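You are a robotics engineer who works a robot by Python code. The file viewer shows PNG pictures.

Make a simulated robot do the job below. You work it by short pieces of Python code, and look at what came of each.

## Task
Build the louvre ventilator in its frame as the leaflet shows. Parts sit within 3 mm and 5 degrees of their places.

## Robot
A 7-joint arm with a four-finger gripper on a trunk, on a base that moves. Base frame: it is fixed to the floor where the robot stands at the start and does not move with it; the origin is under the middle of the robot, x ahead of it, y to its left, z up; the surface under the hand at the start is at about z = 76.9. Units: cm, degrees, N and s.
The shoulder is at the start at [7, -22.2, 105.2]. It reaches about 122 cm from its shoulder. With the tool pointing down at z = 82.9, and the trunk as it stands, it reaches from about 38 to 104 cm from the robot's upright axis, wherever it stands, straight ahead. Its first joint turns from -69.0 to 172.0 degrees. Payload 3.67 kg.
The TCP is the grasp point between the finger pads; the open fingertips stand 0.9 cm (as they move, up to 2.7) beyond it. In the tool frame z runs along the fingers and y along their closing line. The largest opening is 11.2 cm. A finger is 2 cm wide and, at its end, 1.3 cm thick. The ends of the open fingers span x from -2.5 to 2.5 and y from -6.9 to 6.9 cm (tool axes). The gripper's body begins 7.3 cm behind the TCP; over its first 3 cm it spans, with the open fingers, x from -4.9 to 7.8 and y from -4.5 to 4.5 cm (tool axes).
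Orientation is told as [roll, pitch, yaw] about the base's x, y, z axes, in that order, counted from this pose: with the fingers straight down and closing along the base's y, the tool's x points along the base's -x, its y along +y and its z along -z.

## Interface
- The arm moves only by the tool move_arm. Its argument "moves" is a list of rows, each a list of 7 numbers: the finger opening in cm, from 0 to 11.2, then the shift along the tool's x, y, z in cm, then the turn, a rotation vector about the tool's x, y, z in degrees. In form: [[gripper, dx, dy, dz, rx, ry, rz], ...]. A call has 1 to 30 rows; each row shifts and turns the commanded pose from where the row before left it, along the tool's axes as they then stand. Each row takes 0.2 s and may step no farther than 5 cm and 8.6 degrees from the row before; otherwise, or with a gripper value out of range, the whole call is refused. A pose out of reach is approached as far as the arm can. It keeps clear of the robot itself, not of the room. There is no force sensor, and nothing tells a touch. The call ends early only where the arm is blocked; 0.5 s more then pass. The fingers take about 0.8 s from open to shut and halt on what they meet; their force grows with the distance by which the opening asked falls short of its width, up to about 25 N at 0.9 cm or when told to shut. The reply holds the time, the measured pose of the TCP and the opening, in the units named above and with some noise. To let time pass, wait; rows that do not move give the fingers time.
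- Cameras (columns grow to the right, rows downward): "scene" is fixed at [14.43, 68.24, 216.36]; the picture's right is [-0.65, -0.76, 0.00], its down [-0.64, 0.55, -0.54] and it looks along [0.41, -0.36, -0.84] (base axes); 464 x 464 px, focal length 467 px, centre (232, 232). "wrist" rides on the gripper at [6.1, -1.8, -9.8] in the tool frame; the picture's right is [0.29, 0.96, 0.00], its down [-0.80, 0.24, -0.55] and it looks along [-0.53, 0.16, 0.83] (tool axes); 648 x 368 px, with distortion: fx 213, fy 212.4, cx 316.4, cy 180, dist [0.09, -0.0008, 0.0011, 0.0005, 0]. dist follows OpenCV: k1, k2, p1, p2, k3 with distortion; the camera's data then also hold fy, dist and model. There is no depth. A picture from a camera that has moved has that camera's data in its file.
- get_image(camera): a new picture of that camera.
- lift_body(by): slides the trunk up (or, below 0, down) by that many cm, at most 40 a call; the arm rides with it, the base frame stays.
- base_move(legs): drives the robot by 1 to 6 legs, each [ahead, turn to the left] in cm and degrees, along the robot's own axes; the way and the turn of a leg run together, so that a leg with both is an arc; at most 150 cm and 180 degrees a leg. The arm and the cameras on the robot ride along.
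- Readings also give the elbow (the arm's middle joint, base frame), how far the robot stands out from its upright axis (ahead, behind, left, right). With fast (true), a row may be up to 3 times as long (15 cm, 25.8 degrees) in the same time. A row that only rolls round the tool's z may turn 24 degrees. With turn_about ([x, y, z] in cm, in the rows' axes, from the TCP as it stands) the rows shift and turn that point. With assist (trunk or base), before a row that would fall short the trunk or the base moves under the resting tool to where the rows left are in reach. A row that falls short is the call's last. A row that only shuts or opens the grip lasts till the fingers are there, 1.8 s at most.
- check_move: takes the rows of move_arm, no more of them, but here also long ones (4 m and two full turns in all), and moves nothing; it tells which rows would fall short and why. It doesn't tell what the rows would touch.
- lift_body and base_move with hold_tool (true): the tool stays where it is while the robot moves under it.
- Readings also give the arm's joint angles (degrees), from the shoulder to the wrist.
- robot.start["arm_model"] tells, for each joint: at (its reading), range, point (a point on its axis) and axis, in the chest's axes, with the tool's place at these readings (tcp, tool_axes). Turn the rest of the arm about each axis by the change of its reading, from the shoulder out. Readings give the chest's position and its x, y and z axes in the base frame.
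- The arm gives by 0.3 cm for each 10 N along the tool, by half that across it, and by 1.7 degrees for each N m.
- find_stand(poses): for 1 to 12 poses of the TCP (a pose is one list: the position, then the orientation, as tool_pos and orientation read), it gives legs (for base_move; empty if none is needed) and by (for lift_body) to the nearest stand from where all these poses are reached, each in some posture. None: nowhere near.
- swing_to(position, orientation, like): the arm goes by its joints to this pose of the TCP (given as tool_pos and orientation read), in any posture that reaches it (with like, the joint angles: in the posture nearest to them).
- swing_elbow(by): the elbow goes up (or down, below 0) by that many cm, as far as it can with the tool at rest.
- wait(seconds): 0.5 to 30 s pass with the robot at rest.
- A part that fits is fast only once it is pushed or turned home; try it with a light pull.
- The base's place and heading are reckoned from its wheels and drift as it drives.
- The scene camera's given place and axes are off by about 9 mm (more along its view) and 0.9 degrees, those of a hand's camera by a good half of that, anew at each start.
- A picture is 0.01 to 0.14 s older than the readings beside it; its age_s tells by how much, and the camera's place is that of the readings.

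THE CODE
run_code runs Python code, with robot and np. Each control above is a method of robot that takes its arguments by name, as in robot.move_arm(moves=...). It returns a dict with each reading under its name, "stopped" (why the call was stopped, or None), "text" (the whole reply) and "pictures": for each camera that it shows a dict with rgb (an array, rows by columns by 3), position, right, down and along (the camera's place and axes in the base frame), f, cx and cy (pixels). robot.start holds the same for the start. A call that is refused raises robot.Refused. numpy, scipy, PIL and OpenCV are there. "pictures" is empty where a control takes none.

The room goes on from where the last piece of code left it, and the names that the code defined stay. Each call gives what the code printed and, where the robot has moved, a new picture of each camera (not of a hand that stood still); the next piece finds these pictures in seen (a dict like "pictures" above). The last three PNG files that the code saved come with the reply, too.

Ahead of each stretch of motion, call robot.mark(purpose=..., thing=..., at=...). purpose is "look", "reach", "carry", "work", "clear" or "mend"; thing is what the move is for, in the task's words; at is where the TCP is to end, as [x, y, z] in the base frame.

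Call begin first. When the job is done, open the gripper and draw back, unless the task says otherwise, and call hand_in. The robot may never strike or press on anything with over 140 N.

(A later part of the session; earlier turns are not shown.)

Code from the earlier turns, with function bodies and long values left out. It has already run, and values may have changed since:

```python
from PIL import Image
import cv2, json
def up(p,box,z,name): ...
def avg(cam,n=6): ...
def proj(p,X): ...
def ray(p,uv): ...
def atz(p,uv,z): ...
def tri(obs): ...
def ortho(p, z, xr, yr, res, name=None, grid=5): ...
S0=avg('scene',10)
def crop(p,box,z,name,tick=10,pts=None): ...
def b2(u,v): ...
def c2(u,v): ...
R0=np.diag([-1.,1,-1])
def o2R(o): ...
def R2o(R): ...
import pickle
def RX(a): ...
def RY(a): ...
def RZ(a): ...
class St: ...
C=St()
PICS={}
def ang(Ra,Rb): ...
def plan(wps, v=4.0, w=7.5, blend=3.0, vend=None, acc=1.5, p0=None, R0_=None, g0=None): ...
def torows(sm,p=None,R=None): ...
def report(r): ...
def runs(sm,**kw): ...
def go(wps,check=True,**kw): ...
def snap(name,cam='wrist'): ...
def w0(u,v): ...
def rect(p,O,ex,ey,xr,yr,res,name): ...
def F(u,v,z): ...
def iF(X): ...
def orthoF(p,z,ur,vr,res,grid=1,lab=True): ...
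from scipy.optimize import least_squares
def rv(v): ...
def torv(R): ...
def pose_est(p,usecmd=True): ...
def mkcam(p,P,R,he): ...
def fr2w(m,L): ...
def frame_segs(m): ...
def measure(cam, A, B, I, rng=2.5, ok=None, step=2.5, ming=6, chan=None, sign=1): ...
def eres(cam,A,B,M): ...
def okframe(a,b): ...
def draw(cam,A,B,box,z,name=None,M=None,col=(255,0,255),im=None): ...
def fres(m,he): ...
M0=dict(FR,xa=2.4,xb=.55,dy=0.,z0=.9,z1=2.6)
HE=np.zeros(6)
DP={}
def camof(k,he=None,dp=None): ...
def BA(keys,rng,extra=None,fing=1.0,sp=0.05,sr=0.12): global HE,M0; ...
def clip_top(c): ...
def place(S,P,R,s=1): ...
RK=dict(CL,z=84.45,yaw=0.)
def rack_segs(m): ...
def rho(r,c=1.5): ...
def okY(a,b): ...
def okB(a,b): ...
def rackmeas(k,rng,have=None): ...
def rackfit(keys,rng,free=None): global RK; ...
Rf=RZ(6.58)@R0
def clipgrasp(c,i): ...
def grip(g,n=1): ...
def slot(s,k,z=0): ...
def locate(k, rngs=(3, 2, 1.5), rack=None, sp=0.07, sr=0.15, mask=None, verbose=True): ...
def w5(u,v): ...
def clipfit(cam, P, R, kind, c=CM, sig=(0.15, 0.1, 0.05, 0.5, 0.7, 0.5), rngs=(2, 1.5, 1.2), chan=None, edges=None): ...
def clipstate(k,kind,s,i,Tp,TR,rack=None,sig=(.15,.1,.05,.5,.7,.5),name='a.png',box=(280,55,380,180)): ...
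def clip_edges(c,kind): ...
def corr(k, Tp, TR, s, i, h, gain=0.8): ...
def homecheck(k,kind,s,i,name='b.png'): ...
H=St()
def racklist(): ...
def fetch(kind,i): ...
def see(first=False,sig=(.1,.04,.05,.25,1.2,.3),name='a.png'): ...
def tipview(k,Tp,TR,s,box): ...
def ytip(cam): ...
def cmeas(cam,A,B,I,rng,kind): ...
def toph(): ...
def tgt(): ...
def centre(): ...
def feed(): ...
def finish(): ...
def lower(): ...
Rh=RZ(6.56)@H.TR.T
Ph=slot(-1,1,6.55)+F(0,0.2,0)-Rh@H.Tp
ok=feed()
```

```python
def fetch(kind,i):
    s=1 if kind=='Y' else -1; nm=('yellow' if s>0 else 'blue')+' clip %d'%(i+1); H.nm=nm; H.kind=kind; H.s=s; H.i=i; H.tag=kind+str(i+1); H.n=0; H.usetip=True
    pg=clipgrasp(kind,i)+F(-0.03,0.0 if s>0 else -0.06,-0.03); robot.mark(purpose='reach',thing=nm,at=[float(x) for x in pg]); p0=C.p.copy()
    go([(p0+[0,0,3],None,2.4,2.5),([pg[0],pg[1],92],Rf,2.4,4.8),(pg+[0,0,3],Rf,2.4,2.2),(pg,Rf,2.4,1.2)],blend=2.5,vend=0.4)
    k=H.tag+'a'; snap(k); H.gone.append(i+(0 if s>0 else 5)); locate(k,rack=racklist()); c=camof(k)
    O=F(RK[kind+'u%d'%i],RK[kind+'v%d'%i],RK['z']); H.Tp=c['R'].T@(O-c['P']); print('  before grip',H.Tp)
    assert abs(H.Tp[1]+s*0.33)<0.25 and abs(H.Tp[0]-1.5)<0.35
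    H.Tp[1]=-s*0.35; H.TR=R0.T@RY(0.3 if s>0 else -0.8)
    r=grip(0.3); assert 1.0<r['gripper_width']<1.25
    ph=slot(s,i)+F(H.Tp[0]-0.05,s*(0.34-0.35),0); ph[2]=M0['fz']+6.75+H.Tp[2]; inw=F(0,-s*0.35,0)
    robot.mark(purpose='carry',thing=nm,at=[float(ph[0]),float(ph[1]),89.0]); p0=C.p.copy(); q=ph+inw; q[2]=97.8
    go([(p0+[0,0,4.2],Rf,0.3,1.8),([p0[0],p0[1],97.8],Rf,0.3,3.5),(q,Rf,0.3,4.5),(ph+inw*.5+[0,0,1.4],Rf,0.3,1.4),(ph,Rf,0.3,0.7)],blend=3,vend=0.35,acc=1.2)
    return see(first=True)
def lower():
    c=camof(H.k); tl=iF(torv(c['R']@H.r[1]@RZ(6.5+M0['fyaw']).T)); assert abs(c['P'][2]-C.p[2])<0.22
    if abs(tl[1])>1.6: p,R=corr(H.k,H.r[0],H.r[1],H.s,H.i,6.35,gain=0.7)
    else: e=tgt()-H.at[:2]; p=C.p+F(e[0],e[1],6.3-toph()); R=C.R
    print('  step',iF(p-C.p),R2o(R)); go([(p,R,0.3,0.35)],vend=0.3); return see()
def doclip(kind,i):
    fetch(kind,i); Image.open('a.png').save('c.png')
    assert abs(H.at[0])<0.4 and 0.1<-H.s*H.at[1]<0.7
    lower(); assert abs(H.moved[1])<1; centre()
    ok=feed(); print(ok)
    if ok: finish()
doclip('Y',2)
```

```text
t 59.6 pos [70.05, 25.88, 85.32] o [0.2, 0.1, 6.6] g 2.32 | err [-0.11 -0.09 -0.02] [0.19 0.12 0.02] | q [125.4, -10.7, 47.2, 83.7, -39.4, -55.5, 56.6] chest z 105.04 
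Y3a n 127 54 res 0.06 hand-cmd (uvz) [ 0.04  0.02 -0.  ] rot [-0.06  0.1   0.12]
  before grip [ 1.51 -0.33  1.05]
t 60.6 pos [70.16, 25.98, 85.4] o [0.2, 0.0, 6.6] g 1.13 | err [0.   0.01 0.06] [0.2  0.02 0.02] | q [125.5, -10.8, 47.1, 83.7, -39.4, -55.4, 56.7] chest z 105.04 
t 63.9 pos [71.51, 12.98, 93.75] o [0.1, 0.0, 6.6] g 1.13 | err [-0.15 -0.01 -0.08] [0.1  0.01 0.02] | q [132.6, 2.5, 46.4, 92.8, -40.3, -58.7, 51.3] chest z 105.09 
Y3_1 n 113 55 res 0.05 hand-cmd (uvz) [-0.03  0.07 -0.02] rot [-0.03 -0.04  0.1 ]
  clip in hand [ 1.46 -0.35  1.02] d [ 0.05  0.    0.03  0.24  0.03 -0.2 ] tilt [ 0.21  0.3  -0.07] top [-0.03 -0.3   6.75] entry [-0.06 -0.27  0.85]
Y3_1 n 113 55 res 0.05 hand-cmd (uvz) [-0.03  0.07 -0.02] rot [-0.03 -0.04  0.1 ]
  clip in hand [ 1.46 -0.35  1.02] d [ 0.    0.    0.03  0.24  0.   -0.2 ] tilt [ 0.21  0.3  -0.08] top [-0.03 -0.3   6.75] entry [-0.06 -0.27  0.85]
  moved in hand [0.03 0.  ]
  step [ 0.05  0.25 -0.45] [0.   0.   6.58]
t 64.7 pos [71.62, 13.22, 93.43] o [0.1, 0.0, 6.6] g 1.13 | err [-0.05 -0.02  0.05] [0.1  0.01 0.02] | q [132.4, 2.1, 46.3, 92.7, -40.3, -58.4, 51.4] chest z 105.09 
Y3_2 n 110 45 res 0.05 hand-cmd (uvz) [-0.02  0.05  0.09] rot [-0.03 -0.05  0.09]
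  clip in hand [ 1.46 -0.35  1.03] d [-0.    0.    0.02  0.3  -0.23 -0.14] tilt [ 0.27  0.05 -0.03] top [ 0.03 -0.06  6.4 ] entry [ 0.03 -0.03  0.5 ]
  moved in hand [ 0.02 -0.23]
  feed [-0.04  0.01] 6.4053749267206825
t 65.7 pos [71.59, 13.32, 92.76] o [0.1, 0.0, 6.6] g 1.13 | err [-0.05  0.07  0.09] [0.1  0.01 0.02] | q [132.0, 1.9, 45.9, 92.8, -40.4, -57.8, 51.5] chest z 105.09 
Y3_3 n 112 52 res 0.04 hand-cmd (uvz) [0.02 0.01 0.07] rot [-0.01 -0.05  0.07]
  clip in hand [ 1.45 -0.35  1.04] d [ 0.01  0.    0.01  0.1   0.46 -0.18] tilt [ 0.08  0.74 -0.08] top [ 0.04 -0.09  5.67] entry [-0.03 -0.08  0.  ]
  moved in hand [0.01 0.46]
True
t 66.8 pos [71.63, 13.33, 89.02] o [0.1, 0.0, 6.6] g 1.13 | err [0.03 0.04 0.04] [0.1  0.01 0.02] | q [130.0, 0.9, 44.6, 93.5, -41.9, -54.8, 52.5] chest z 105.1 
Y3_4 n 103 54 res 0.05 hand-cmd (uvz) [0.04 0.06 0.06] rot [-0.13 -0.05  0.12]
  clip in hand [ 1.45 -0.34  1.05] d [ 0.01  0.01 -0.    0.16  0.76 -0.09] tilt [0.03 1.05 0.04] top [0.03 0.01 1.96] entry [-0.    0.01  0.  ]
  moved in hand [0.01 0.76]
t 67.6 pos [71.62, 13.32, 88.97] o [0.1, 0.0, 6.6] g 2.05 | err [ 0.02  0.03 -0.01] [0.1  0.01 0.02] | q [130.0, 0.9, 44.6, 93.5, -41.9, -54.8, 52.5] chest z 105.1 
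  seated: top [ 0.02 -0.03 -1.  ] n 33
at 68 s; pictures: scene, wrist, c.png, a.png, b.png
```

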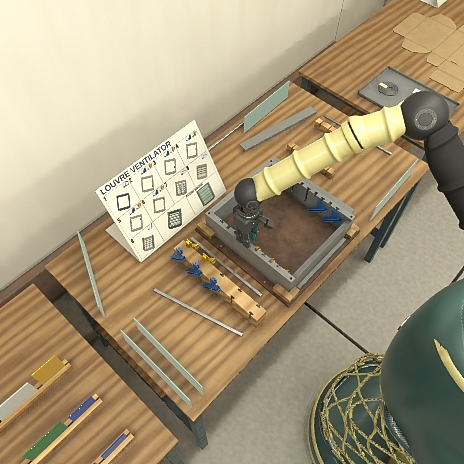

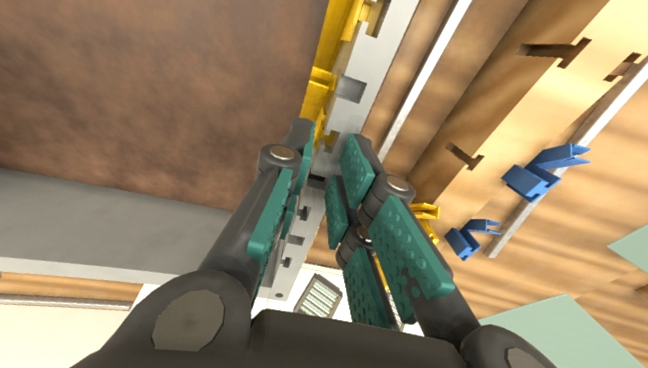

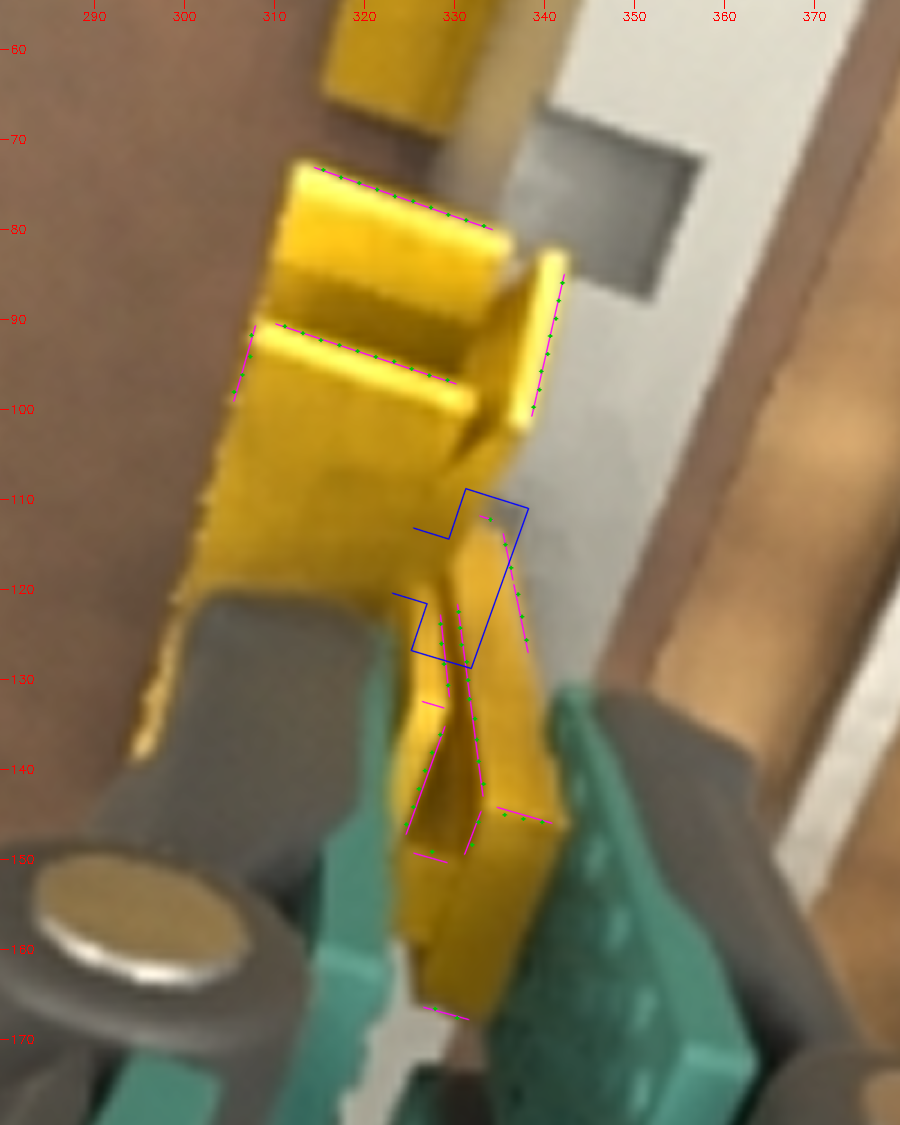

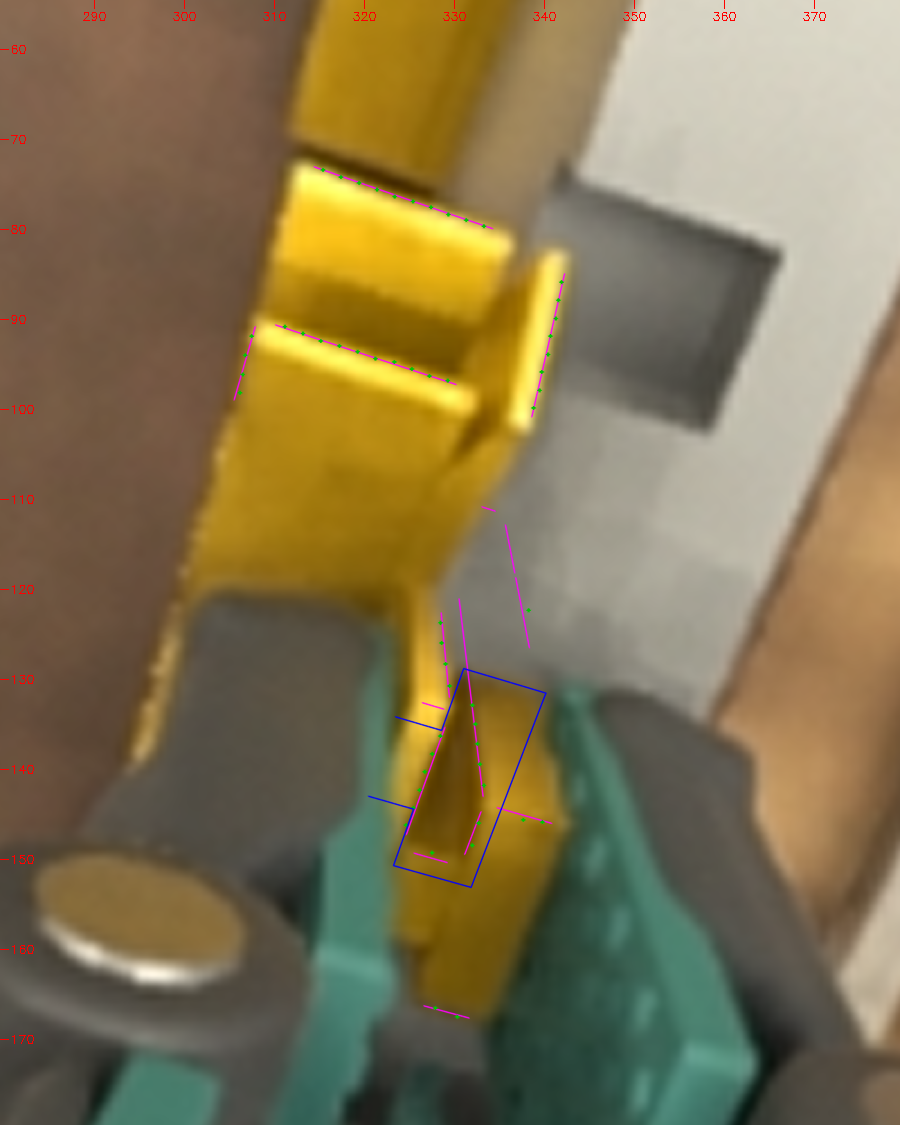

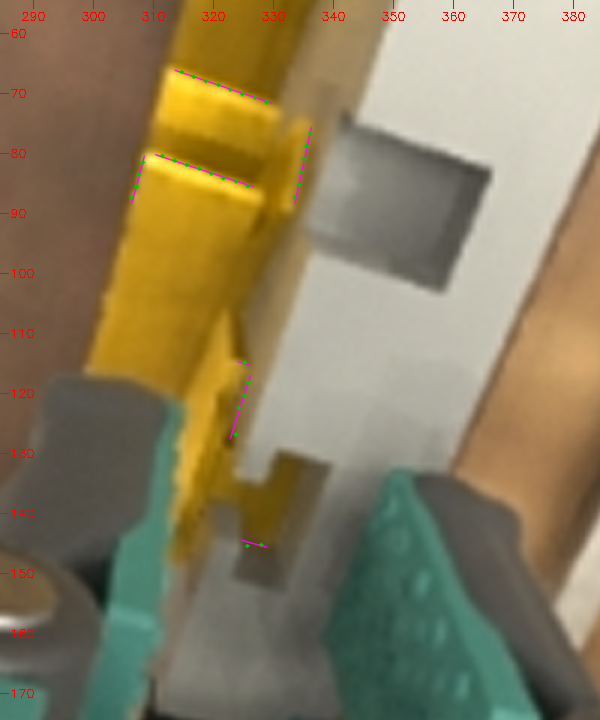

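```python
import os
_draw=draw; KEEP=[]
def draw(cam,A,B,box,z,name=None,M=None,col=(255,0,255),im=None):
    if getattr(H,'quiet',False) and name:
        o=_draw(cam,A,B,box,z,None,M,col,im); KEEP.append(o); return o
    return _draw(cam,A,B,box,z,name,M,col,im)
def montage(ims,h=330,name='a.png'):
    Image.fromarray(np.hstack([cv2.resize(i,(int(i.shape[1]*h/i.shape[0]),h),interpolation=cv2.INTER_AREA) for i in ims])).save(name)
def doclip(kind,i):
    H.quiet=True; KEEP.clear()
    try:
        fetch(kind,i)
        assert abs(H.at[0])<0.4 and 0.1<-H.s*H.at[1]<0.7
        lower(); assert abs(H.moved[1])<1; centre()
        ok=feed(); print(ok)
        if ok: finish()
        return ok
    finally:
        H.quiet=False
        if KEEP: montage(KEEP[-3:])
doclip('B',2)
```

```text
t 70.3 pos [69.6, 29.75, 85.38] o [0.1, 0.0, 6.6] g 2.44 | err [-0.1  -0.09  0.04] [0.1  0.01 0.02] | q [124.4, -14.0, 48.5, 80.0, -38.9, -57.1, 57.8] chest z 105.07 
B3a n 20 30 res 0.04 hand-cmd (uvz) [-0.06  0.04  0.02] rot [ 0.01 -0.04  0.1 ]
  before grip [1.41 0.34 1.07]
t 71.2 pos [69.65, 29.74, 85.37] o [0.1, 0.1, 6.6] g 1.11 | err [-0.05 -0.1   0.03] [0.09 0.11 0.02] | q [124.3, -14.0, 48.5, 79.8, -38.9, -57.2, 57.7] chest z 105.07 
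t 75.9 pos [74.92, -16.77, 93.74] o [0.1, 0.0, 6.6] g 1.11 | err [-0.05  0.04 -0.11] [0.1  0.01 0.02] | q [136.8, 27.1, 35.1, 101.5, -49.8, -60.6, 36.2] chest z 105.24 
B3_1 n 140 0 res 0.05 hand-cmd (uvz) [-0.01 -0.01 -0.04] rot [-0.03 -0.04 -0.03]
  clip in hand [1.43 0.34 1.08] d [-0.02 -0.01 -0.02 -0.27  0.46 -0.09] tilt [-0.31 -0.38 -0.09] top [-0.08  0.33  6.7 ] entry [-0.05  0.3   0.8 ]
B3_1 n 140 0 res 0.05 hand-cmd (uvz) [-0.01 -0.01 -0.04] rot [-0.03 -0.04 -0.03]
  clip in hand [1.43 0.34 1.08] d [-0.   -0.01 -0.02 -0.27  0.01 -0.09] tilt [-0.31 -0.38 -0.09] top [-0.08  0.33  6.7 ] entry [-0.05  0.3   0.8 ]
  moved in hand [ 0.02 -0.  ]
  step [ 0.06 -0.29 -0.4 ] [0.   0.   6.58]
t 76.7 pos [74.94, -17.08, 93.47] o [0.1, 0.0, 6.6] g 1.11 | err [-0.12  0.01  0.02] [0.1  0.01 0.02] | q [136.6, 27.2, 34.8, 101.5, -50.0, -60.3, 36.0] chest z 105.23 
B3_2 n 125 0 res 0.05 hand-cmd (uvz) [ 0.02  0.04 -0.06] rot [-0.05 -0.02 -0.01]
  clip in hand [1.43 0.34 1.09] d [-0.   -0.01 -0.02 -0.35 -0.12 -0.18] tilt [-0.4  -0.47 -0.16] top [-0.01  0.1   6.27] entry [0.04 0.06 0.38]
  moved in hand [ 0.02 -0.12]
  feed [-0.03 -0.04] 6.274340571855106
t 77.5 pos [75.05, -17.23, 92.92] o [0.2, 0.0, 6.6] g 1.11 | err [ 0.01 -0.1   0.04] [0.2  0.02 0.02] | q [136.3, 27.2, 34.6, 101.7, -50.2, -59.7, 36.1] chest z 105.24 
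B3_3 n 128 0 res 0.05 hand-cmd (uvz) [-0.03  0.03  0.09] rot [ 0.03 -0.06  0.  ]
  clip in hand [1.44 0.33 1.02] d [-0.01 -0.02  0.05 -0.26 -0.48 -0.1 ] tilt [-0.23 -0.88 -0.08] top [-0.1   0.04  5.92] entry [-0.01  0.01  0.02]
  moved in hand [ 0.05 -0.48]
False
at 77 s; pictures: scene, wrist, a.png
```

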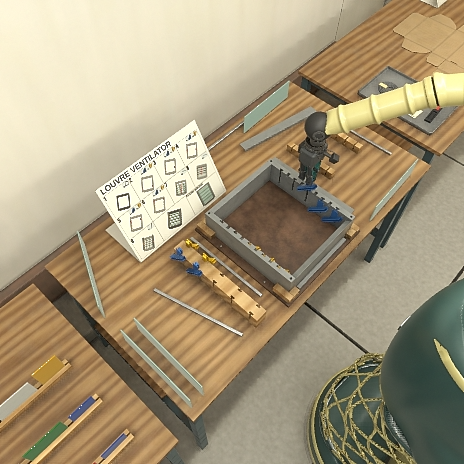

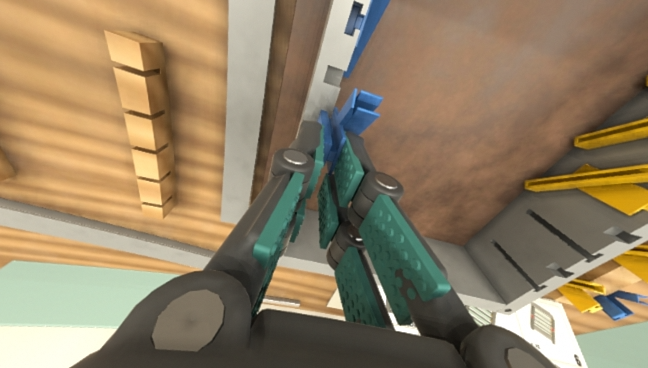

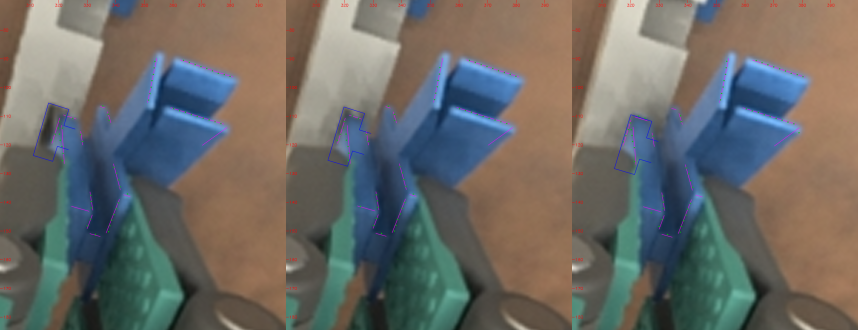

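```python
Image.fromarray(np.hstack([crop(PICS[k],(312,98,345,135),14,None) for k in ('B3_2','B3_3','B2_6')])).save('a.png')
```

```text
at 77 s; pictures: a.png
```

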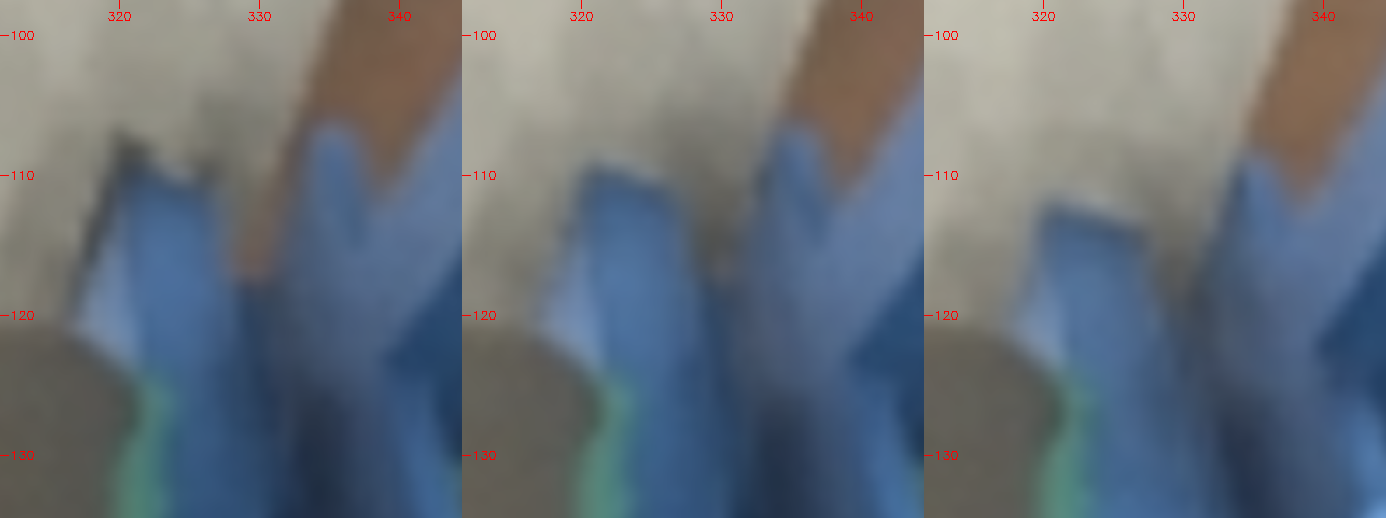

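```python
H.quiet=True; KEEP.clear()
go([(C.p+[0,0,-0.4],None,0.3,0.3)],vend=0.3); see(sig=(.1,.04,.1,.25,1.5,.3))
if toph()<5.65 and H.moved[0]<0.1: finish()
H.quiet=False; montage(KEEP[-3:])
```

```text
t 78.1 pos [74.99, -17.16, 92.61] o [0.1, -0.2, 6.8] g 1.11 | err [-0.05 -0.03  0.13] [ 0.12 -0.19  0.22] | q [136.0, 27.4, 35.0, 101.9, -51.0, -59.7, 36.7] chest z 105.04 
B3_4 n 118 0 res 0.05 hand-cmd (uvz) [-0.01  0.06  0.07] rot [-0.12 -0.26 -0.01]
  clip in hand [1.44 0.34 1.06] d [-0.01 -0.01  0.01 -0.05 -0.74 -0.06] tilt [-0.17 -1.34 -0.05] top [-0.07  0.07  5.45] entry [0.06 0.06 0.  ]
  moved in hand [ 0.01 -0.74]
t 79.2 pos [75.03, -17.13, 88.99] o [0.1, 0.1, 6.8] g 1.11 | err [-0.06  0.03  0.01] [0.09 0.11 0.22] | q [133.9, 26.7, 33.6, 102.3, -51.9, -56.6, 37.1] chest z 105.05 
B3_5 n 107 0 res 0.05 hand-cmd (uvz) [0.02 0.04 0.06] rot [0.05 0.01 0.04]
  clip in hand [1.47 0.31 0.81] d [-0.04 -0.04  0.26  0.17  0.18 -0.19] tilt [ 0.21 -0.14 -0.13] top [-0.03 -0.    2.2 ] entry [-0.02  0.01  0.  ]
  moved in hand [0.26 0.18]
Traceback (most recent call last):
  File "code46", line 4, in <module>
    if toph()<5.65 and H.moved[0]<0.1: finish()
                                       ~~~~~~^^
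  File "code39", line 16, in finish
    go([(p,None,0.3,1.2)]); see(sig=(.1,.04,.2,.25,1.5,.3)); assert H.moved[0]<0.25
                                                                    ^^^^^^^^^^^^^^^
AssertionError
at 79 s; pictures: scene, wrist
```

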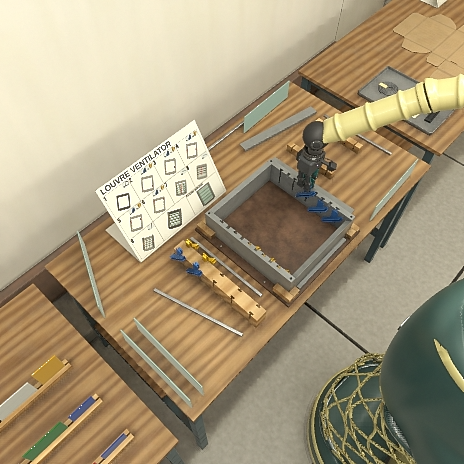

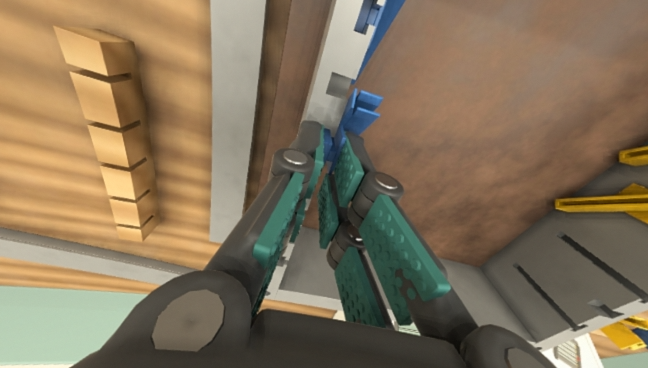

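```python
H.quiet=True; KEEP.clear()
robot.mark(purpose='clear',thing=H.nm,at=[float(x) for x in C.p]); grip(2.0)
homecheck(H.tag+'z',H.kind,H.s,H.i); H.quiet=False; montage(KEEP[-1:]+[crop(PICS[k],(300,70,400,185),5,None) for k in ('B3_4','B3_5')])
def feed():
    e=tgt()-H.at[:2]; d=F(e[0],e[1],0); top=toph(); print('  feed',e,top)
    go([(C.p+d+[0,0,-0.06],None,0.3,0.2),(C.p+d+[0,0,5.58-top],None,0.3,0.25)],blend=0.05,vend=0.25); H.usetip=False
    r=see(sig=(.1,.04,.05,.25,1.5,.3)); return H.moved[0]<0.1 and abs(H.moved[1])<1.3 and toph()<5.83
def finish():
    c=camof(H.k); pitch=abs(torv(RZ(6.5).T@C.R@R0)[1])
    top=iF(c['P']+c['R']@H.r[0]-slot(H.s,H.i)); p=C.p+F(*(0.6*(tgt()-top[:2])),0); p[2]=88.98+2.5*np.radians(pitch)
    go([(p,None,0.3,1.2)]); see(sig=(.1,.04,.08,.25,1.5,.3)); assert H.moved[0]<0.25 and toph()<2.6
    robot.mark(purpose='clear',thing=H.nm,at=[float(x) for x in C.p]); grip(2.0)
    homecheck(H.tag+'z',H.kind,H.s,H.i); H.usetip=True
```

```text
t 79.8 pos [75.04, -17.1, 89.09] o [0.1, 0.0, 6.8] g 2.04 | err [-0.05  0.06  0.11] [0.1  0.01 0.22] | q [133.9, 26.7, 33.6, 102.4, -51.9, -56.5, 37.2] chest z 105.05 
  seated: top [ 0.02  0.03 -0.83] n 22
at 80 s; pictures: scene, wrist, a.png
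```

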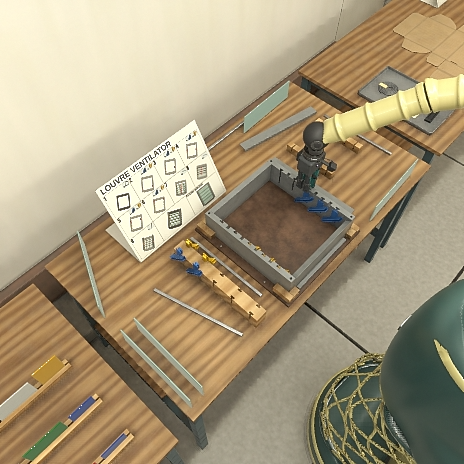

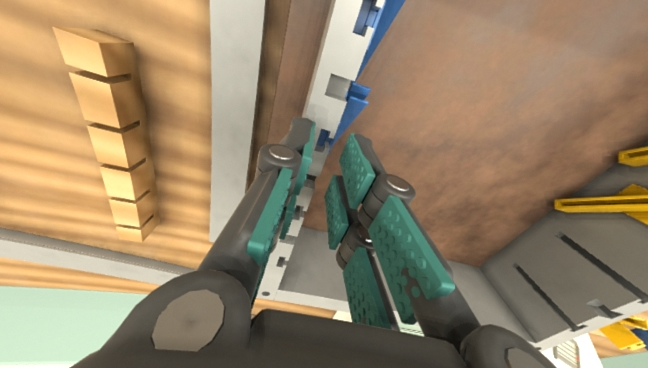

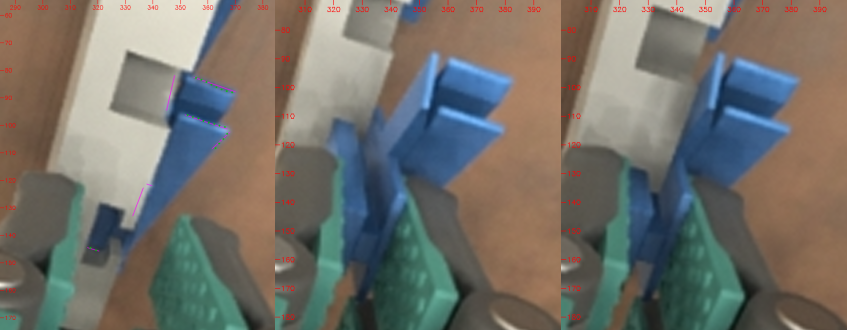

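```python
doclip('Y',3)
```

```text
t 83.5 pos [77.89, 26.77, 85.31] o [0.1, 0.0, 6.8] g 2.31 | err [-0.03 -0.09 -0.03] [0.1  0.01 0.22] | q [119.1, -11.9, 47.2, 70.0, -40.2, -62.2, 50.5] chest z 105.06 
Y4a n 68 24 res 0.06 hand-cmd (uvz) [0.09 0.04 0.05] rot [-0.01  0.06  0.04]
  before grip [ 1.56 -0.36  1.1 ]
t 84.4 pos [77.9, 26.82, 85.29] o [0.3, 0.1, 6.6] g 1.11 | err [-0.02 -0.04 -0.05] [0.29 0.13 0.02] | q [119.0, -11.9, 47.2, 69.9, -40.1, -62.2, 50.5] chest z 105.06 
t 87.8 pos [77.88, 13.78, 93.82] o [0.2, 0.0, 6.6] g 1.11 | err [ 0.01  0.08 -0.07] [0.2  0.02 0.02] | q [127.4, 1.4, 47.3, 82.5, -41.4, -63.6, 47.3] chest z 105.21 
Y4_1 n 95 28 res 0.04 hand-cmd (uvz) [ 0.01  0.02 -0.05] rot [ 0.14 -0.05 -0.03]
  clip in hand [ 1.5  -0.35  1.1 ] d [ 0.06 -0.    0.01  0.42 -0.15 -0.16] tilt [ 0.57  0.1  -0.17] top [ 0.01 -0.34  6.71] entry [ 0.   -0.28  0.81]
Y4_1 n 95 28 res 0.04 hand-cmd (uvz) [ 0.01  0.02 -0.05] rot [ 0.14 -0.05 -0.03]
  clip in hand [ 1.5  -0.35  1.1 ] d [ 0.   -0.    0.01  0.43  0.   -0.16] tilt [ 0.57  0.1  -0.17] top [ 0.01 -0.34  6.7 ] entry [ 0.   -0.28  0.81]
  moved in hand [0.01 0.  ]
  step [-0.01  0.26 -0.41] [0.   0.   6.58]
t 88.5 pos [77.66, 13.9, 93.45] o [0.2, 0.0, 6.6] g 1.11 | err [-0.17 -0.06 -0.03] [0.2  0.02 0.02] | q [127.3, 1.1, 47.2, 82.5, -41.4, -63.2, 47.5] chest z 105.21 
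Y4_2 n 96 37 res 0.04 hand-cmd (uvz) [-0.04  0.    0.02] rot [ 0.14 -0.06 -0.02]
  clip in hand [ 1.5  -0.35  1.09] d [-0.   -0.    0.01  0.41 -0.09 -0.23] tilt [ 0.55 -0.01 -0.23] top [-0.05 -0.1   6.37] entry [-0.05 -0.04  0.47]
  moved in hand [ 0.01 -0.09]
  feed [0.04 0.02] 6.369911917561211
t 89.7 pos [77.69, 13.97, 92.7] o [0.2, 0.1, 6.6] g 1.11 | err [-0.17 -0.02  0.01] [0.19 0.12 0.02] | q [126.8, 0.9, 46.9, 82.5, -41.4, -62.7, 47.5] chest z 105.21 
Y4_3 n 93 31 res 0.04 hand-cmd (uvz) [-0.01 -0.02  0.05] rot [ 0.18  0.05 -0.02]
  clip in hand [ 1.49 -0.35  1.1 ] d [ 0.01 -0.    0.01  0.17  0.65 -0.25] tilt [ 0.35  0.85 -0.24] top [ 0.03 -0.1   5.61] entry [-0.06 -0.07  0.  ]
  moved in hand [0.01 0.65]
True
t 91.0 pos [77.67, 13.99, 89.13] o [0.1, 0.0, 6.5] g 1.11 | err [-0.16 -0.04  0.15] [ 0.1   0.01 -0.08] | q [124.9, 0.3, 45.7, 83.3, -42.7, -59.9, 48.4] chest z 105.24 
Y4_4 n 98 45 res 0.06 hand-cmd (uvz) [-0.02 -0.03  0.05] rot [0.12 0.02 0.  ]
  clip in hand [ 1.49 -0.35  1.09] d [ 0.01  0.    0.01  0.15  0.68 -0.2 ] tilt [ 0.26  0.85 -0.17] top [-0.   -0.05  1.91] entry [-0.03 -0.05  0.  ]
  moved in hand [0.01 0.68]
t 91.6 pos [77.71, 13.97, 89.09] o [0.2, 0.0, 6.5] g 2.04 | err [-0.12 -0.06  0.11] [ 0.2   0.02 -0.08] | q [124.9, 0.3, 45.6, 83.2, -42.7, -59.9, 48.3] chest z 105.24 
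  seated: top [ 0.01 -0.04 -0.97] n 30
at 92 s; pictures: scene, wrist, a.png
```

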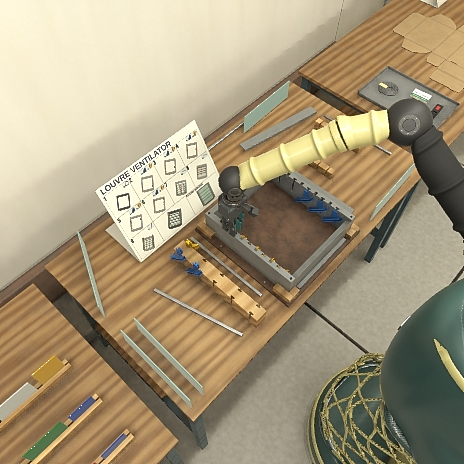

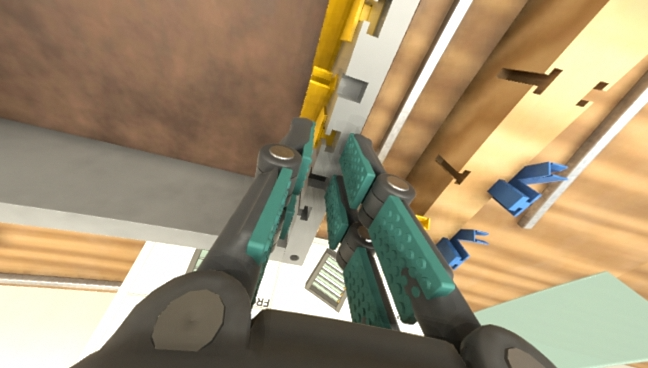

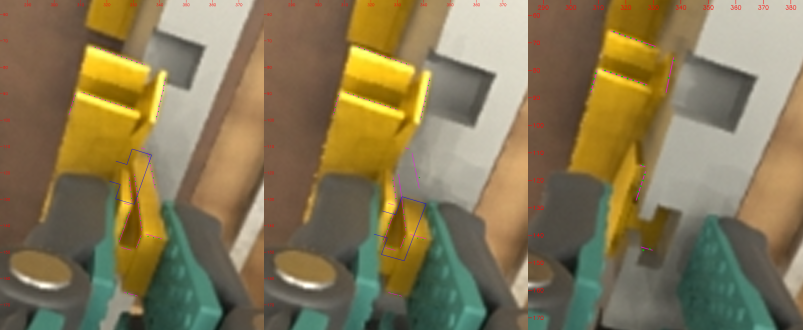

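```python
doclip('B',3)
```

```text
t 94.3 pos [77.35, 30.81, 85.34] o [0.3, 0.1, 6.7] g 2.34 | err [-0.14  0.07 -0.  ] [0.29 0.13 0.12] | q [117.6, -15.3, 48.3, 65.6, -39.9, -64.1, 51.4] chest z 105.16 
B4a n 0 10 res None hand-cmd (uvz) [-0.03  0.04  0.01] rot [ 0.14 -0.01  0.04]
  before grip [1.44 0.33 1.06]
t 95.1 pos [77.4, 30.79, 85.37] o [0.2, 0.1, 6.7] g 1.13 | err [-0.09  0.05  0.03] [0.19 0.12 0.12] | q [117.6, -15.4, 48.2, 65.5, -39.9, -64.2, 51.3] chest z 105.16 
t 99.8 pos [81.1, -16.03, 93.76] o [0.2, 0.1, 6.7] g 1.13 | err [-0.08  0.07 -0.08] [0.19 0.12 0.12] | q [131.1, 25.0, 38.3, 91.4, -49.3, -64.4, 32.7] chest z 105.12 
B4_1 n 130 0 res 0.05 hand-cmd (uvz) [-0.04  0.03 -0.05] rot [0.07 0.02 0.  ]
  clip in hand [1.46 0.34 1.05] d [-0.02 -0.01  0.01 -0.11 -0.18  0.02] tilt [-0.04 -0.96  0.04] top [-0.11  0.38  6.7 ] entry [-0.01  0.38  0.8 ]
B4_1 n 130 0 res 0.05 hand-cmd (uvz) [-0.04  0.03 -0.05] rot [0.07 0.02 0.  ]
  clip in hand [1.46 0.34 1.05] d [-0.   -0.01  0.01 -0.11 -0.    0.02] tilt [-0.04 -0.97  0.04] top [-0.11  0.38  6.7 ] entry [-0.01  0.38  0.8 ]
  moved in hand [ 0.01 -0.  ]
  step [ 0.02 -0.36 -0.4 ] [0.   0.   6.58]
t 100.5 pos [81.13, -16.47, 93.39] o [0.3, 0.1, 6.7] g 1.13 | err [-0.1  -0.01 -0.04] [0.29 0.13 0.12] | q [131.0, 25.3, 38.1, 91.5, -49.5, -64.1, 32.4] chest z 105.12 
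B4_2 n 117 0 res 0.04 hand-cmd (uvz) [-0.06  0.01  0.04] rot [ 0.15 -0.01  0.04]
  clip in hand [1.47 0.34 1.06] d [-0.   -0.01 -0.   -0.14 -0.17 -0.05] tilt [ 0.01 -1.16  0.01] top [-0.12 -0.    6.38] entry [0.   0.   0.49]
  moved in hand [ 0.01 -0.17]
  feed [0.01 0.01] 6.383534311539606
t 101.7 pos [81.22, -16.35, 92.71] o [0.2, 0.1, 6.5] g 1.13 | err [-0.02  0.09  0.08] [ 0.19  0.12 -0.08] | q [130.5, 25.2, 37.8, 91.5, -49.6, -63.4, 32.5] chest z 105.12 
B4_3 n 120 0 res 0.05 hand-cmd (uvz) [-0.03 -0.01  0.02] rot [ 0.21  0.08 -0.04]
  clip in hand [1.47 0.34 1.06] d [-0.01 -0.01 -0.    0.06 -0.59 -0.11] tilt [ 0.28 -1.5  -0.13] top [-0.08 -0.    5.57] entry [0.06 0.02 0.  ]
  moved in hand [ 0.01 -0.59]
True
t 103.0 pos [81.17, -16.42, 88.92] o [0.1, 0.0, 6.5] g 1.13 | err [-0.13  0.   -0.06] [ 0.1   0.01 -0.08] | q [128.3, 24.8, 37.0, 92.2, -51.2, -60.5, 33.5] chest z 105.2 
B4_4 n 108 0 res 0.05 hand-cmd (uvz) [-0.05 -0.02  0.02] rot [ 0.11  0.01 -0.02]
  clip in hand [1.45 0.34 1.12] d [ 0.01 -0.01 -0.06  0.07  0.03 -0.14] tilt [ 0.18 -0.94 -0.14] top [-0.04 -0.    1.85] entry [-0.  0.  0.]
  moved in hand [0.06 0.03]
t 103.5 pos [81.21, -16.47, 88.87] o [0.1, 0.1, 6.5] g 2.04 | err [-0.09 -0.05 -0.11] [ 0.09  0.11 -0.08] | q [128.2, 24.8, 37.0, 92.1, -51.1, -60.5, 33.4] chest z 105.2 
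  seated: top [ 0.01  0.02 -0.87] n 19
at 104 s; pictures: scene, wrist, a.png
```

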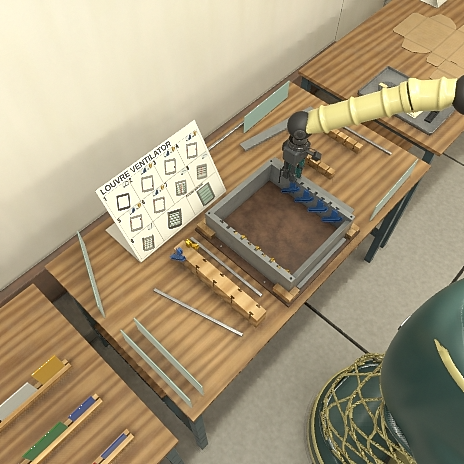

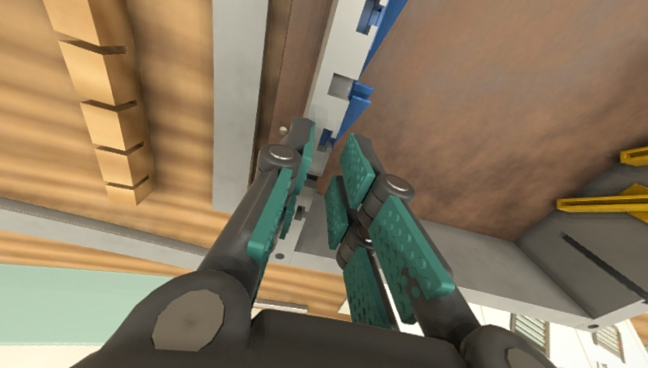

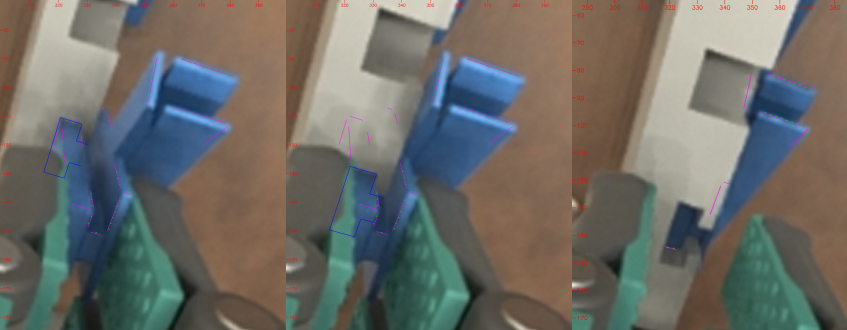

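```python
doclip('Y',4)
```

```text
t 107.4 pos [85.5, 27.75, 85.34] o [0.1, 0.1, 6.5] g 2.35 | err [-0.18 -0.02 -0.  ] [ 0.09  0.11 -0.08] | q [111.4, -15.1, 47.5, 52.0, -41.1, -70.5, 43.2] chest z 105.1 
Y5a n 8 0 res 0.27 hand-cmd (uvz) [-0.02  0.01 -0.01] rot [ 0.04 -0.06 -0.11]
  before grip [ 1.45 -0.33  1.04]
t 108.7 pos [85.47, 27.76, 85.33] o [0.1, -0.3, 6.6] g 1.12 | err [-0.21 -0.01 -0.01] [ 0.13 -0.29  0.02] | q [111.7, -15.0, 47.4, 52.4, -41.3, -70.0, 43.5] chest z 105.1 
t 112.0 pos [83.73, 14.44, 93.8] o [-0.2, -0.1, 6.6] g 1.12 | err [-0.2   0.04 -0.02] [-0.19 -0.12  0.02] | q [122.5, -0.9, 47.9, 70.9, -41.9, -68.6, 42.7] chest z 105.09 
Y5_1 n 92 19 res 0.04 hand-cmd (uvz) [-0.03 -0.    0.01] rot [-0.1  -0.09 -0.09]
  clip in hand [ 1.45 -0.36  1.04] d [ 0.   -0.01 -0.    0.48  0.6  -0.19] tilt [ 0.38  0.81 -0.26] top [-0.08 -0.37  6.76] entry [-0.16 -0.33  0.86]
Y5_1 n 92 19 res 0.05 hand-cmd (uvz) [-0.03 -0.    0.01] rot [-0.1  -0.09 -0.09]
  clip in hand [ 1.44 -0.36  1.04] d [ 0.   -0.01 -0.    0.48  0.   -0.19] tilt [ 0.38  0.82 -0.26] top [-0.08 -0.37  6.76] entry [-0.16 -0.33  0.86]
  moved in hand [0.01 0.  ]
  step [ 0.15  0.31 -0.46] [0.   0.   6.58]
t 112.8 pos [84.05, 14.65, 93.37] o [-0.1, -0.1, 6.6] g 1.12 | err [ 0.01 -0.07  0.01] [-0.09 -0.11  0.02] | q [122.1, -1.2, 47.8, 70.5, -41.9, -68.4, 42.8] chest z 105.09 
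Y5_2 n 74 12 res 0.05 hand-cmd (uvz) [-0.03 -0.05  0.04] rot [-0.05 -0.07 -0.09]
  clip in hand [ 1.44 -0.35  1.05] d [ 0.   -0.   -0.01  0.49 -0.13 -0.06] tilt [ 0.43  0.7  -0.13] top [ 0.08 -0.1   6.32] entry [ 0.01 -0.06  0.42]
  moved in hand [ 0.01 -0.13]
  feed [-0.02  0.04] 6.320815753430921
t 113.9 pos [83.86, 14.86, 92.7] o [-0.2, -0.1, 6.6] g 1.12 | err [-0.16  0.1   0.08] [-0.19 -0.12  0.02] | q [121.8, -1.4, 47.4, 70.8, -42.0, -67.8, 42.9] chest z 105.09 
Y5_3 n 83 14 res 0.04 hand-cmd (uvz) [-0.05 -0.04  0.04] rot [-0.21 -0.1  -0.15]
  clip in hand [ 1.43 -0.35  1.06] d [ 0.01 -0.   -0.02  0.2   0.64 -0.11] tilt [-0.01  1.45 -0.23] top [ 0.05 -0.06  5.57] entry [-0.09 -0.06  0.  ]
  moved in hand [0.02 0.64]
True
t 115.1 pos [83.91, 14.75, 89.09] o [-0.2, -0.1, 6.6] g 1.12 | err [-0.07 -0.03  0.11] [-0.19 -0.12  0.02] | q [119.8, -1.6, 46.7, 71.6, -43.4, -65.4, 43.8] chest z 105.12 
Y5_4 n 90 26 res 0.05 hand-cmd (uvz) [-0.07 -0.03  0.06] rot [-0.15 -0.09 -0.08]
  clip in hand [ 1.44 -0.35  1.06] d [ 0.    0.   -0.02  0.14  0.31 -0.18] tilt [-0.02  1.13 -0.24] top [-0.01 -0.02  1.95] entry [-0.05 -0.02  0.  ]
  moved in hand [0.02 0.31]
t 115.7 pos [83.91, 14.81, 89.16] o [-0.2, -0.1, 6.6] g 2.04 | err [-0.07  0.03  0.18] [-0.19 -0.12  0.02] | q [119.8, -1.6, 46.8, 71.5, -43.4, -65.4, 43.7] chest z 105.11 
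  seated: top [-0.01 -0.04 -1.07] n 32
at 116 s; pictures: scene, wrist, a.png
```

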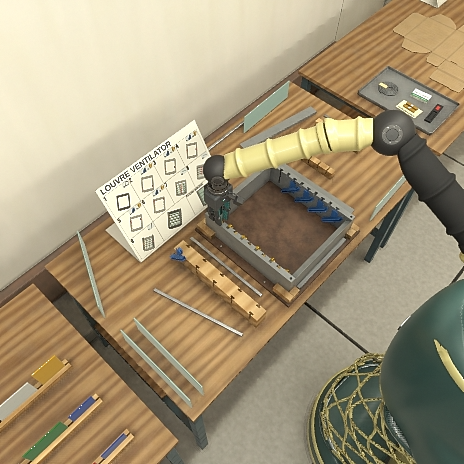

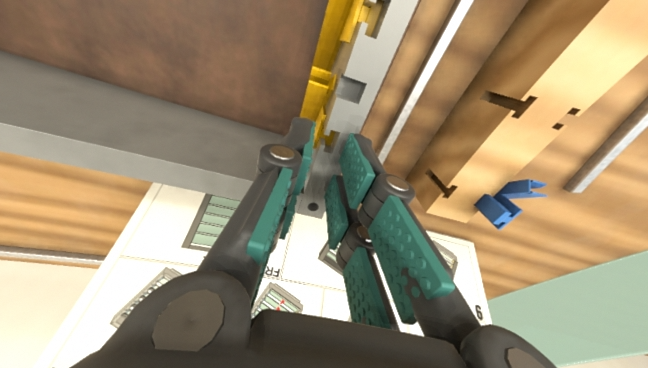

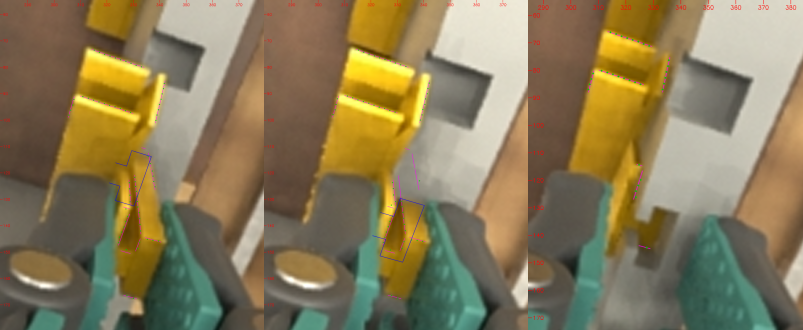

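```python
doclip('B',4)
```

```text
t 118.4 pos [85.11, 31.69, 85.38] o [-0.2, -0.1, 6.6] g 2.36 | err [-0.14  0.05  0.04] [-0.19 -0.12  0.02] | q [109.4, -19.0, 48.4, 46.1, -41.6, -73.1, 43.6] chest z 105.25 
B5a n 0 0 res None hand-cmd (uvz) [-0.02  0.06 -0.01] rot [-0.06 -0.08  0.  ]
  before grip [1.45 0.32 1.04]
t 119.2 pos [85.06, 31.56, 85.37] o [-0.2, 0.0, 6.6] g 1.1 | err [-0.19 -0.08  0.03] [-0.2  -0.02  0.02] | q [109.5, -18.9, 48.4, 46.3, -41.6, -73.0, 43.7] chest z 105.24 
t 123.9 pos [87.25, -15.47, 93.98] o [-0.2, 0.0, 6.6] g 1.1 | err [-0.1  -0.08  0.16] [-0.2  -0.02  0.02] | q [125.8, 21.9, 40.9, 80.3, -48.7, -68.2, 28.7] chest z 105.15 
B5_1 n 123 0 res 0.04 hand-cmd (uvz) [-0.08 -0.04 -0.05] rot [-0.08 -0.06 -0.01]
  clip in hand [1.41 0.33 1.06] d [ 0.04 -0.02 -0.02  0.12  0.6   0.07] tilt [ 0.04 -0.26  0.08] top [-0.09  0.29  6.68] entry [-0.06  0.3   0.78]
B5_1 n 123 0 res 0.04 hand-cmd (uvz) [-0.08 -0.04 -0.05] rot [-0.08 -0.06 -0.01]
  clip in hand [1.41 0.33 1.04] d [ 0.   -0.02 -0.    0.11  0.07  0.13] tilt [ 0.03 -0.19  0.15] top [-0.09  0.29  6.69] entry [-0.07  0.3   0.79]
  moved in hand [ 0.02 -0.  ]
  step [ 0.08 -0.28 -0.39] [0.   0.   6.58]
t 124.7 pos [87.28, -15.66, 93.45] o [-0.2, 0.0, 6.6] g 1.1 | err [-0.18 -0.    0.02] [-0.2  -0.02  0.02] | q [125.5, 22.0, 40.7, 80.2, -48.8, -67.9, 28.4] chest z 105.15 
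B5_2 n 122 0 res 0.05 hand-cmd (uvz) [-0.07  0.01 -0.04] rot [-0.16 -0.03  0.  ]
  clip in hand [1.41 0.32 1.02] d [-0.   -0.03  0.02  0.04  0.03  0.17] tilt [-0.11 -0.13  0.2 ] top [-0.    0.05  6.34] entry [0.01 0.04 0.44]
  moved in hand [0.03 0.03]
  feed [ 0.   -0.03] 6.342705062562828
t 125.9 pos [87.33, -15.76, 92.62] o [-0.2, 0.0, 6.6] g 1.1 | err [-0.13 -0.08 -0.05] [-0.2  -0.02  0.02] | q [125.2, 21.9, 40.4, 80.4, -48.9, -67.3, 28.5] chest z 105.15 
B5_3 n 104 0 res 0.04 hand-cmd (uvz) [-0.08 -0.02 -0.01] rot [-0.13 -0.02 -0.02]
  clip in hand [1.41 0.33 1.07] d [-0.01 -0.02 -0.03  0.28 -0.58  0.04] tilt [ 0.15 -0.73  0.04] top [-0.01  0.01  5.55] entry [0.06 0.02 0.  ]
  moved in hand [ 0.03 -0.58]
True
t 127.0 pos [87.42, -15.73, 89.12] o [-0.1, 0.0, 6.6] g 1.1 | err [-0.06 -0.05  0.14] [-0.1  -0.01  0.02] | q [123.1, 21.9, 39.9, 80.9, -50.1, -64.8, 29.2] chest z 105.16 
B5_4 n 88 0 res 0.04 hand-cmd (uvz) [-0.04 -0.04  0.07] rot [-0.04  0.07 -0.01]
  clip in hand [1.4  0.32 1.02] d [ 0.   -0.03  0.02 -0.02  0.38  0.13] tilt [-0.06  0.32  0.14] top [ 0.05 -0.01  2.  ] entry [ 0.04 -0.02  0.  ]
  moved in hand [0.03 0.38]
t 127.8 pos [87.47, -15.71, 88.98] o [-0.1, 0.0, 6.6] g 2.02 | err [-0.01 -0.03  0.  ] [-0.1  -0.01  0.02] | q [123.0, 21.9, 39.9, 80.9, -50.1, -64.8, 29.2] chest z 105.16 
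  seated: top [-0.05  0.05 -0.8 ] n 22
at 128 s; pictures: scene, wrist, a.png
```

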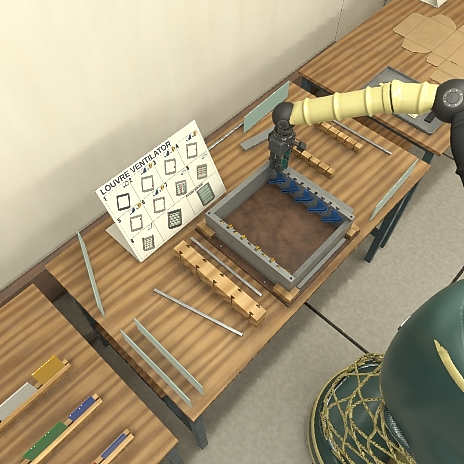

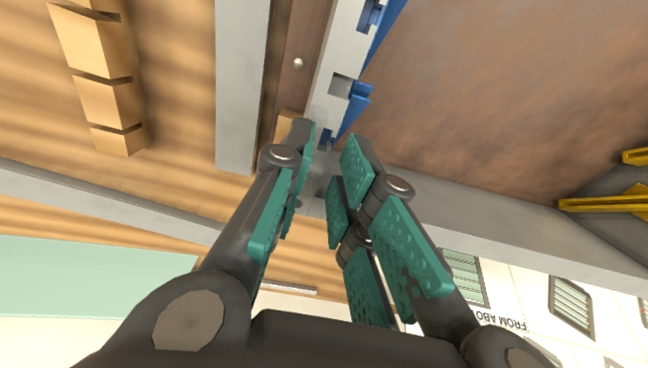

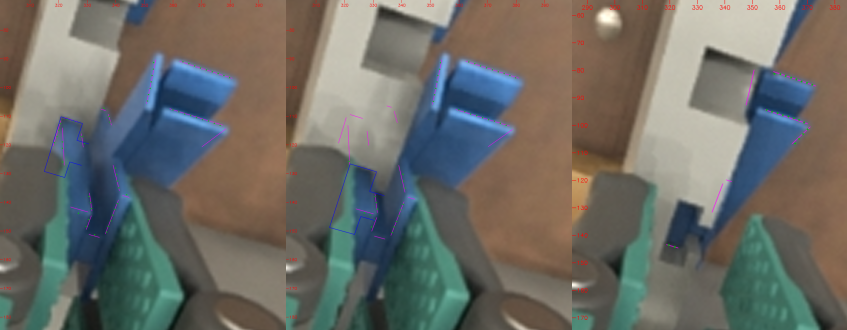

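```python
pickle.dump(dict(PICS=PICS,DP=DP,HE=HE,M0=M0),open('state.pkl','wb'))
SB=snap('SB','scene')
def scam(p,d):
    Rc=np.array([p['right'],p['down'],p['along']]).T; U,_,Vt=np.linalg.svd(Rc); Rc=rv(d[3:])@U@Vt
    return dict(rgb=p['rgb'],f=p['f'],cx=p['cx']-0.5,cy=p['cy']-0.5,position=p['position']+d[:3],right=Rc[:,0],down=Rc[:,1],along=Rc[:,2])
cor=[(fr2w(M0,[-17.81,16,0]),b2(917,934)),(fr2w(M0,[17.81,16,0]),b2(343,477)),(fr2w(M0,[17.81,-16,0]),b2(777,113)),(fr2w(M0,[-17.81,-16,0]),b2(1338,502))]
SD=least_squares(lambda d:np.r_[np.concatenate([(proj(scam(S0,d),X)-u)/.3 for X,u in cor]),d[:3]/.7,d[3:]/.6],np.zeros(6)).x; print(SD,[proj(scam(S0,SD),X)-u for X,u in cor])
i1=crop(SB,(60,215,260,420),5,None); i2=crop(S0,(190,70,435,235),5,None); i2b=crop(PICS['S4'],(190,70,435,235),5,None)
Image.fromarray(i1).save('a.png'); Image.fromarray(i2b).save('b.png')
Image.fromarray(np.vstack([np.hstack([crop(PICS['W7'],(440,110,648,368),2.6,None,tick=20),crop(PICS['Y2_1'],(440,110,648,368),2.6,None,tick=20),crop(PICS['Y4_1'],(440,110,648,368),2.6,None,tick=20)])])).save('c.png')
```

```text
[ 0.08  0.38 -0.53  0.1   0.64  0.52] [array([-0.21,  0.  ]), array([0.17, 0.23]), array([ 0.01, -0.08]), array([ 0.03, -0.12])]
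at 128 s; pictures: a.png, b.png, c.png
```

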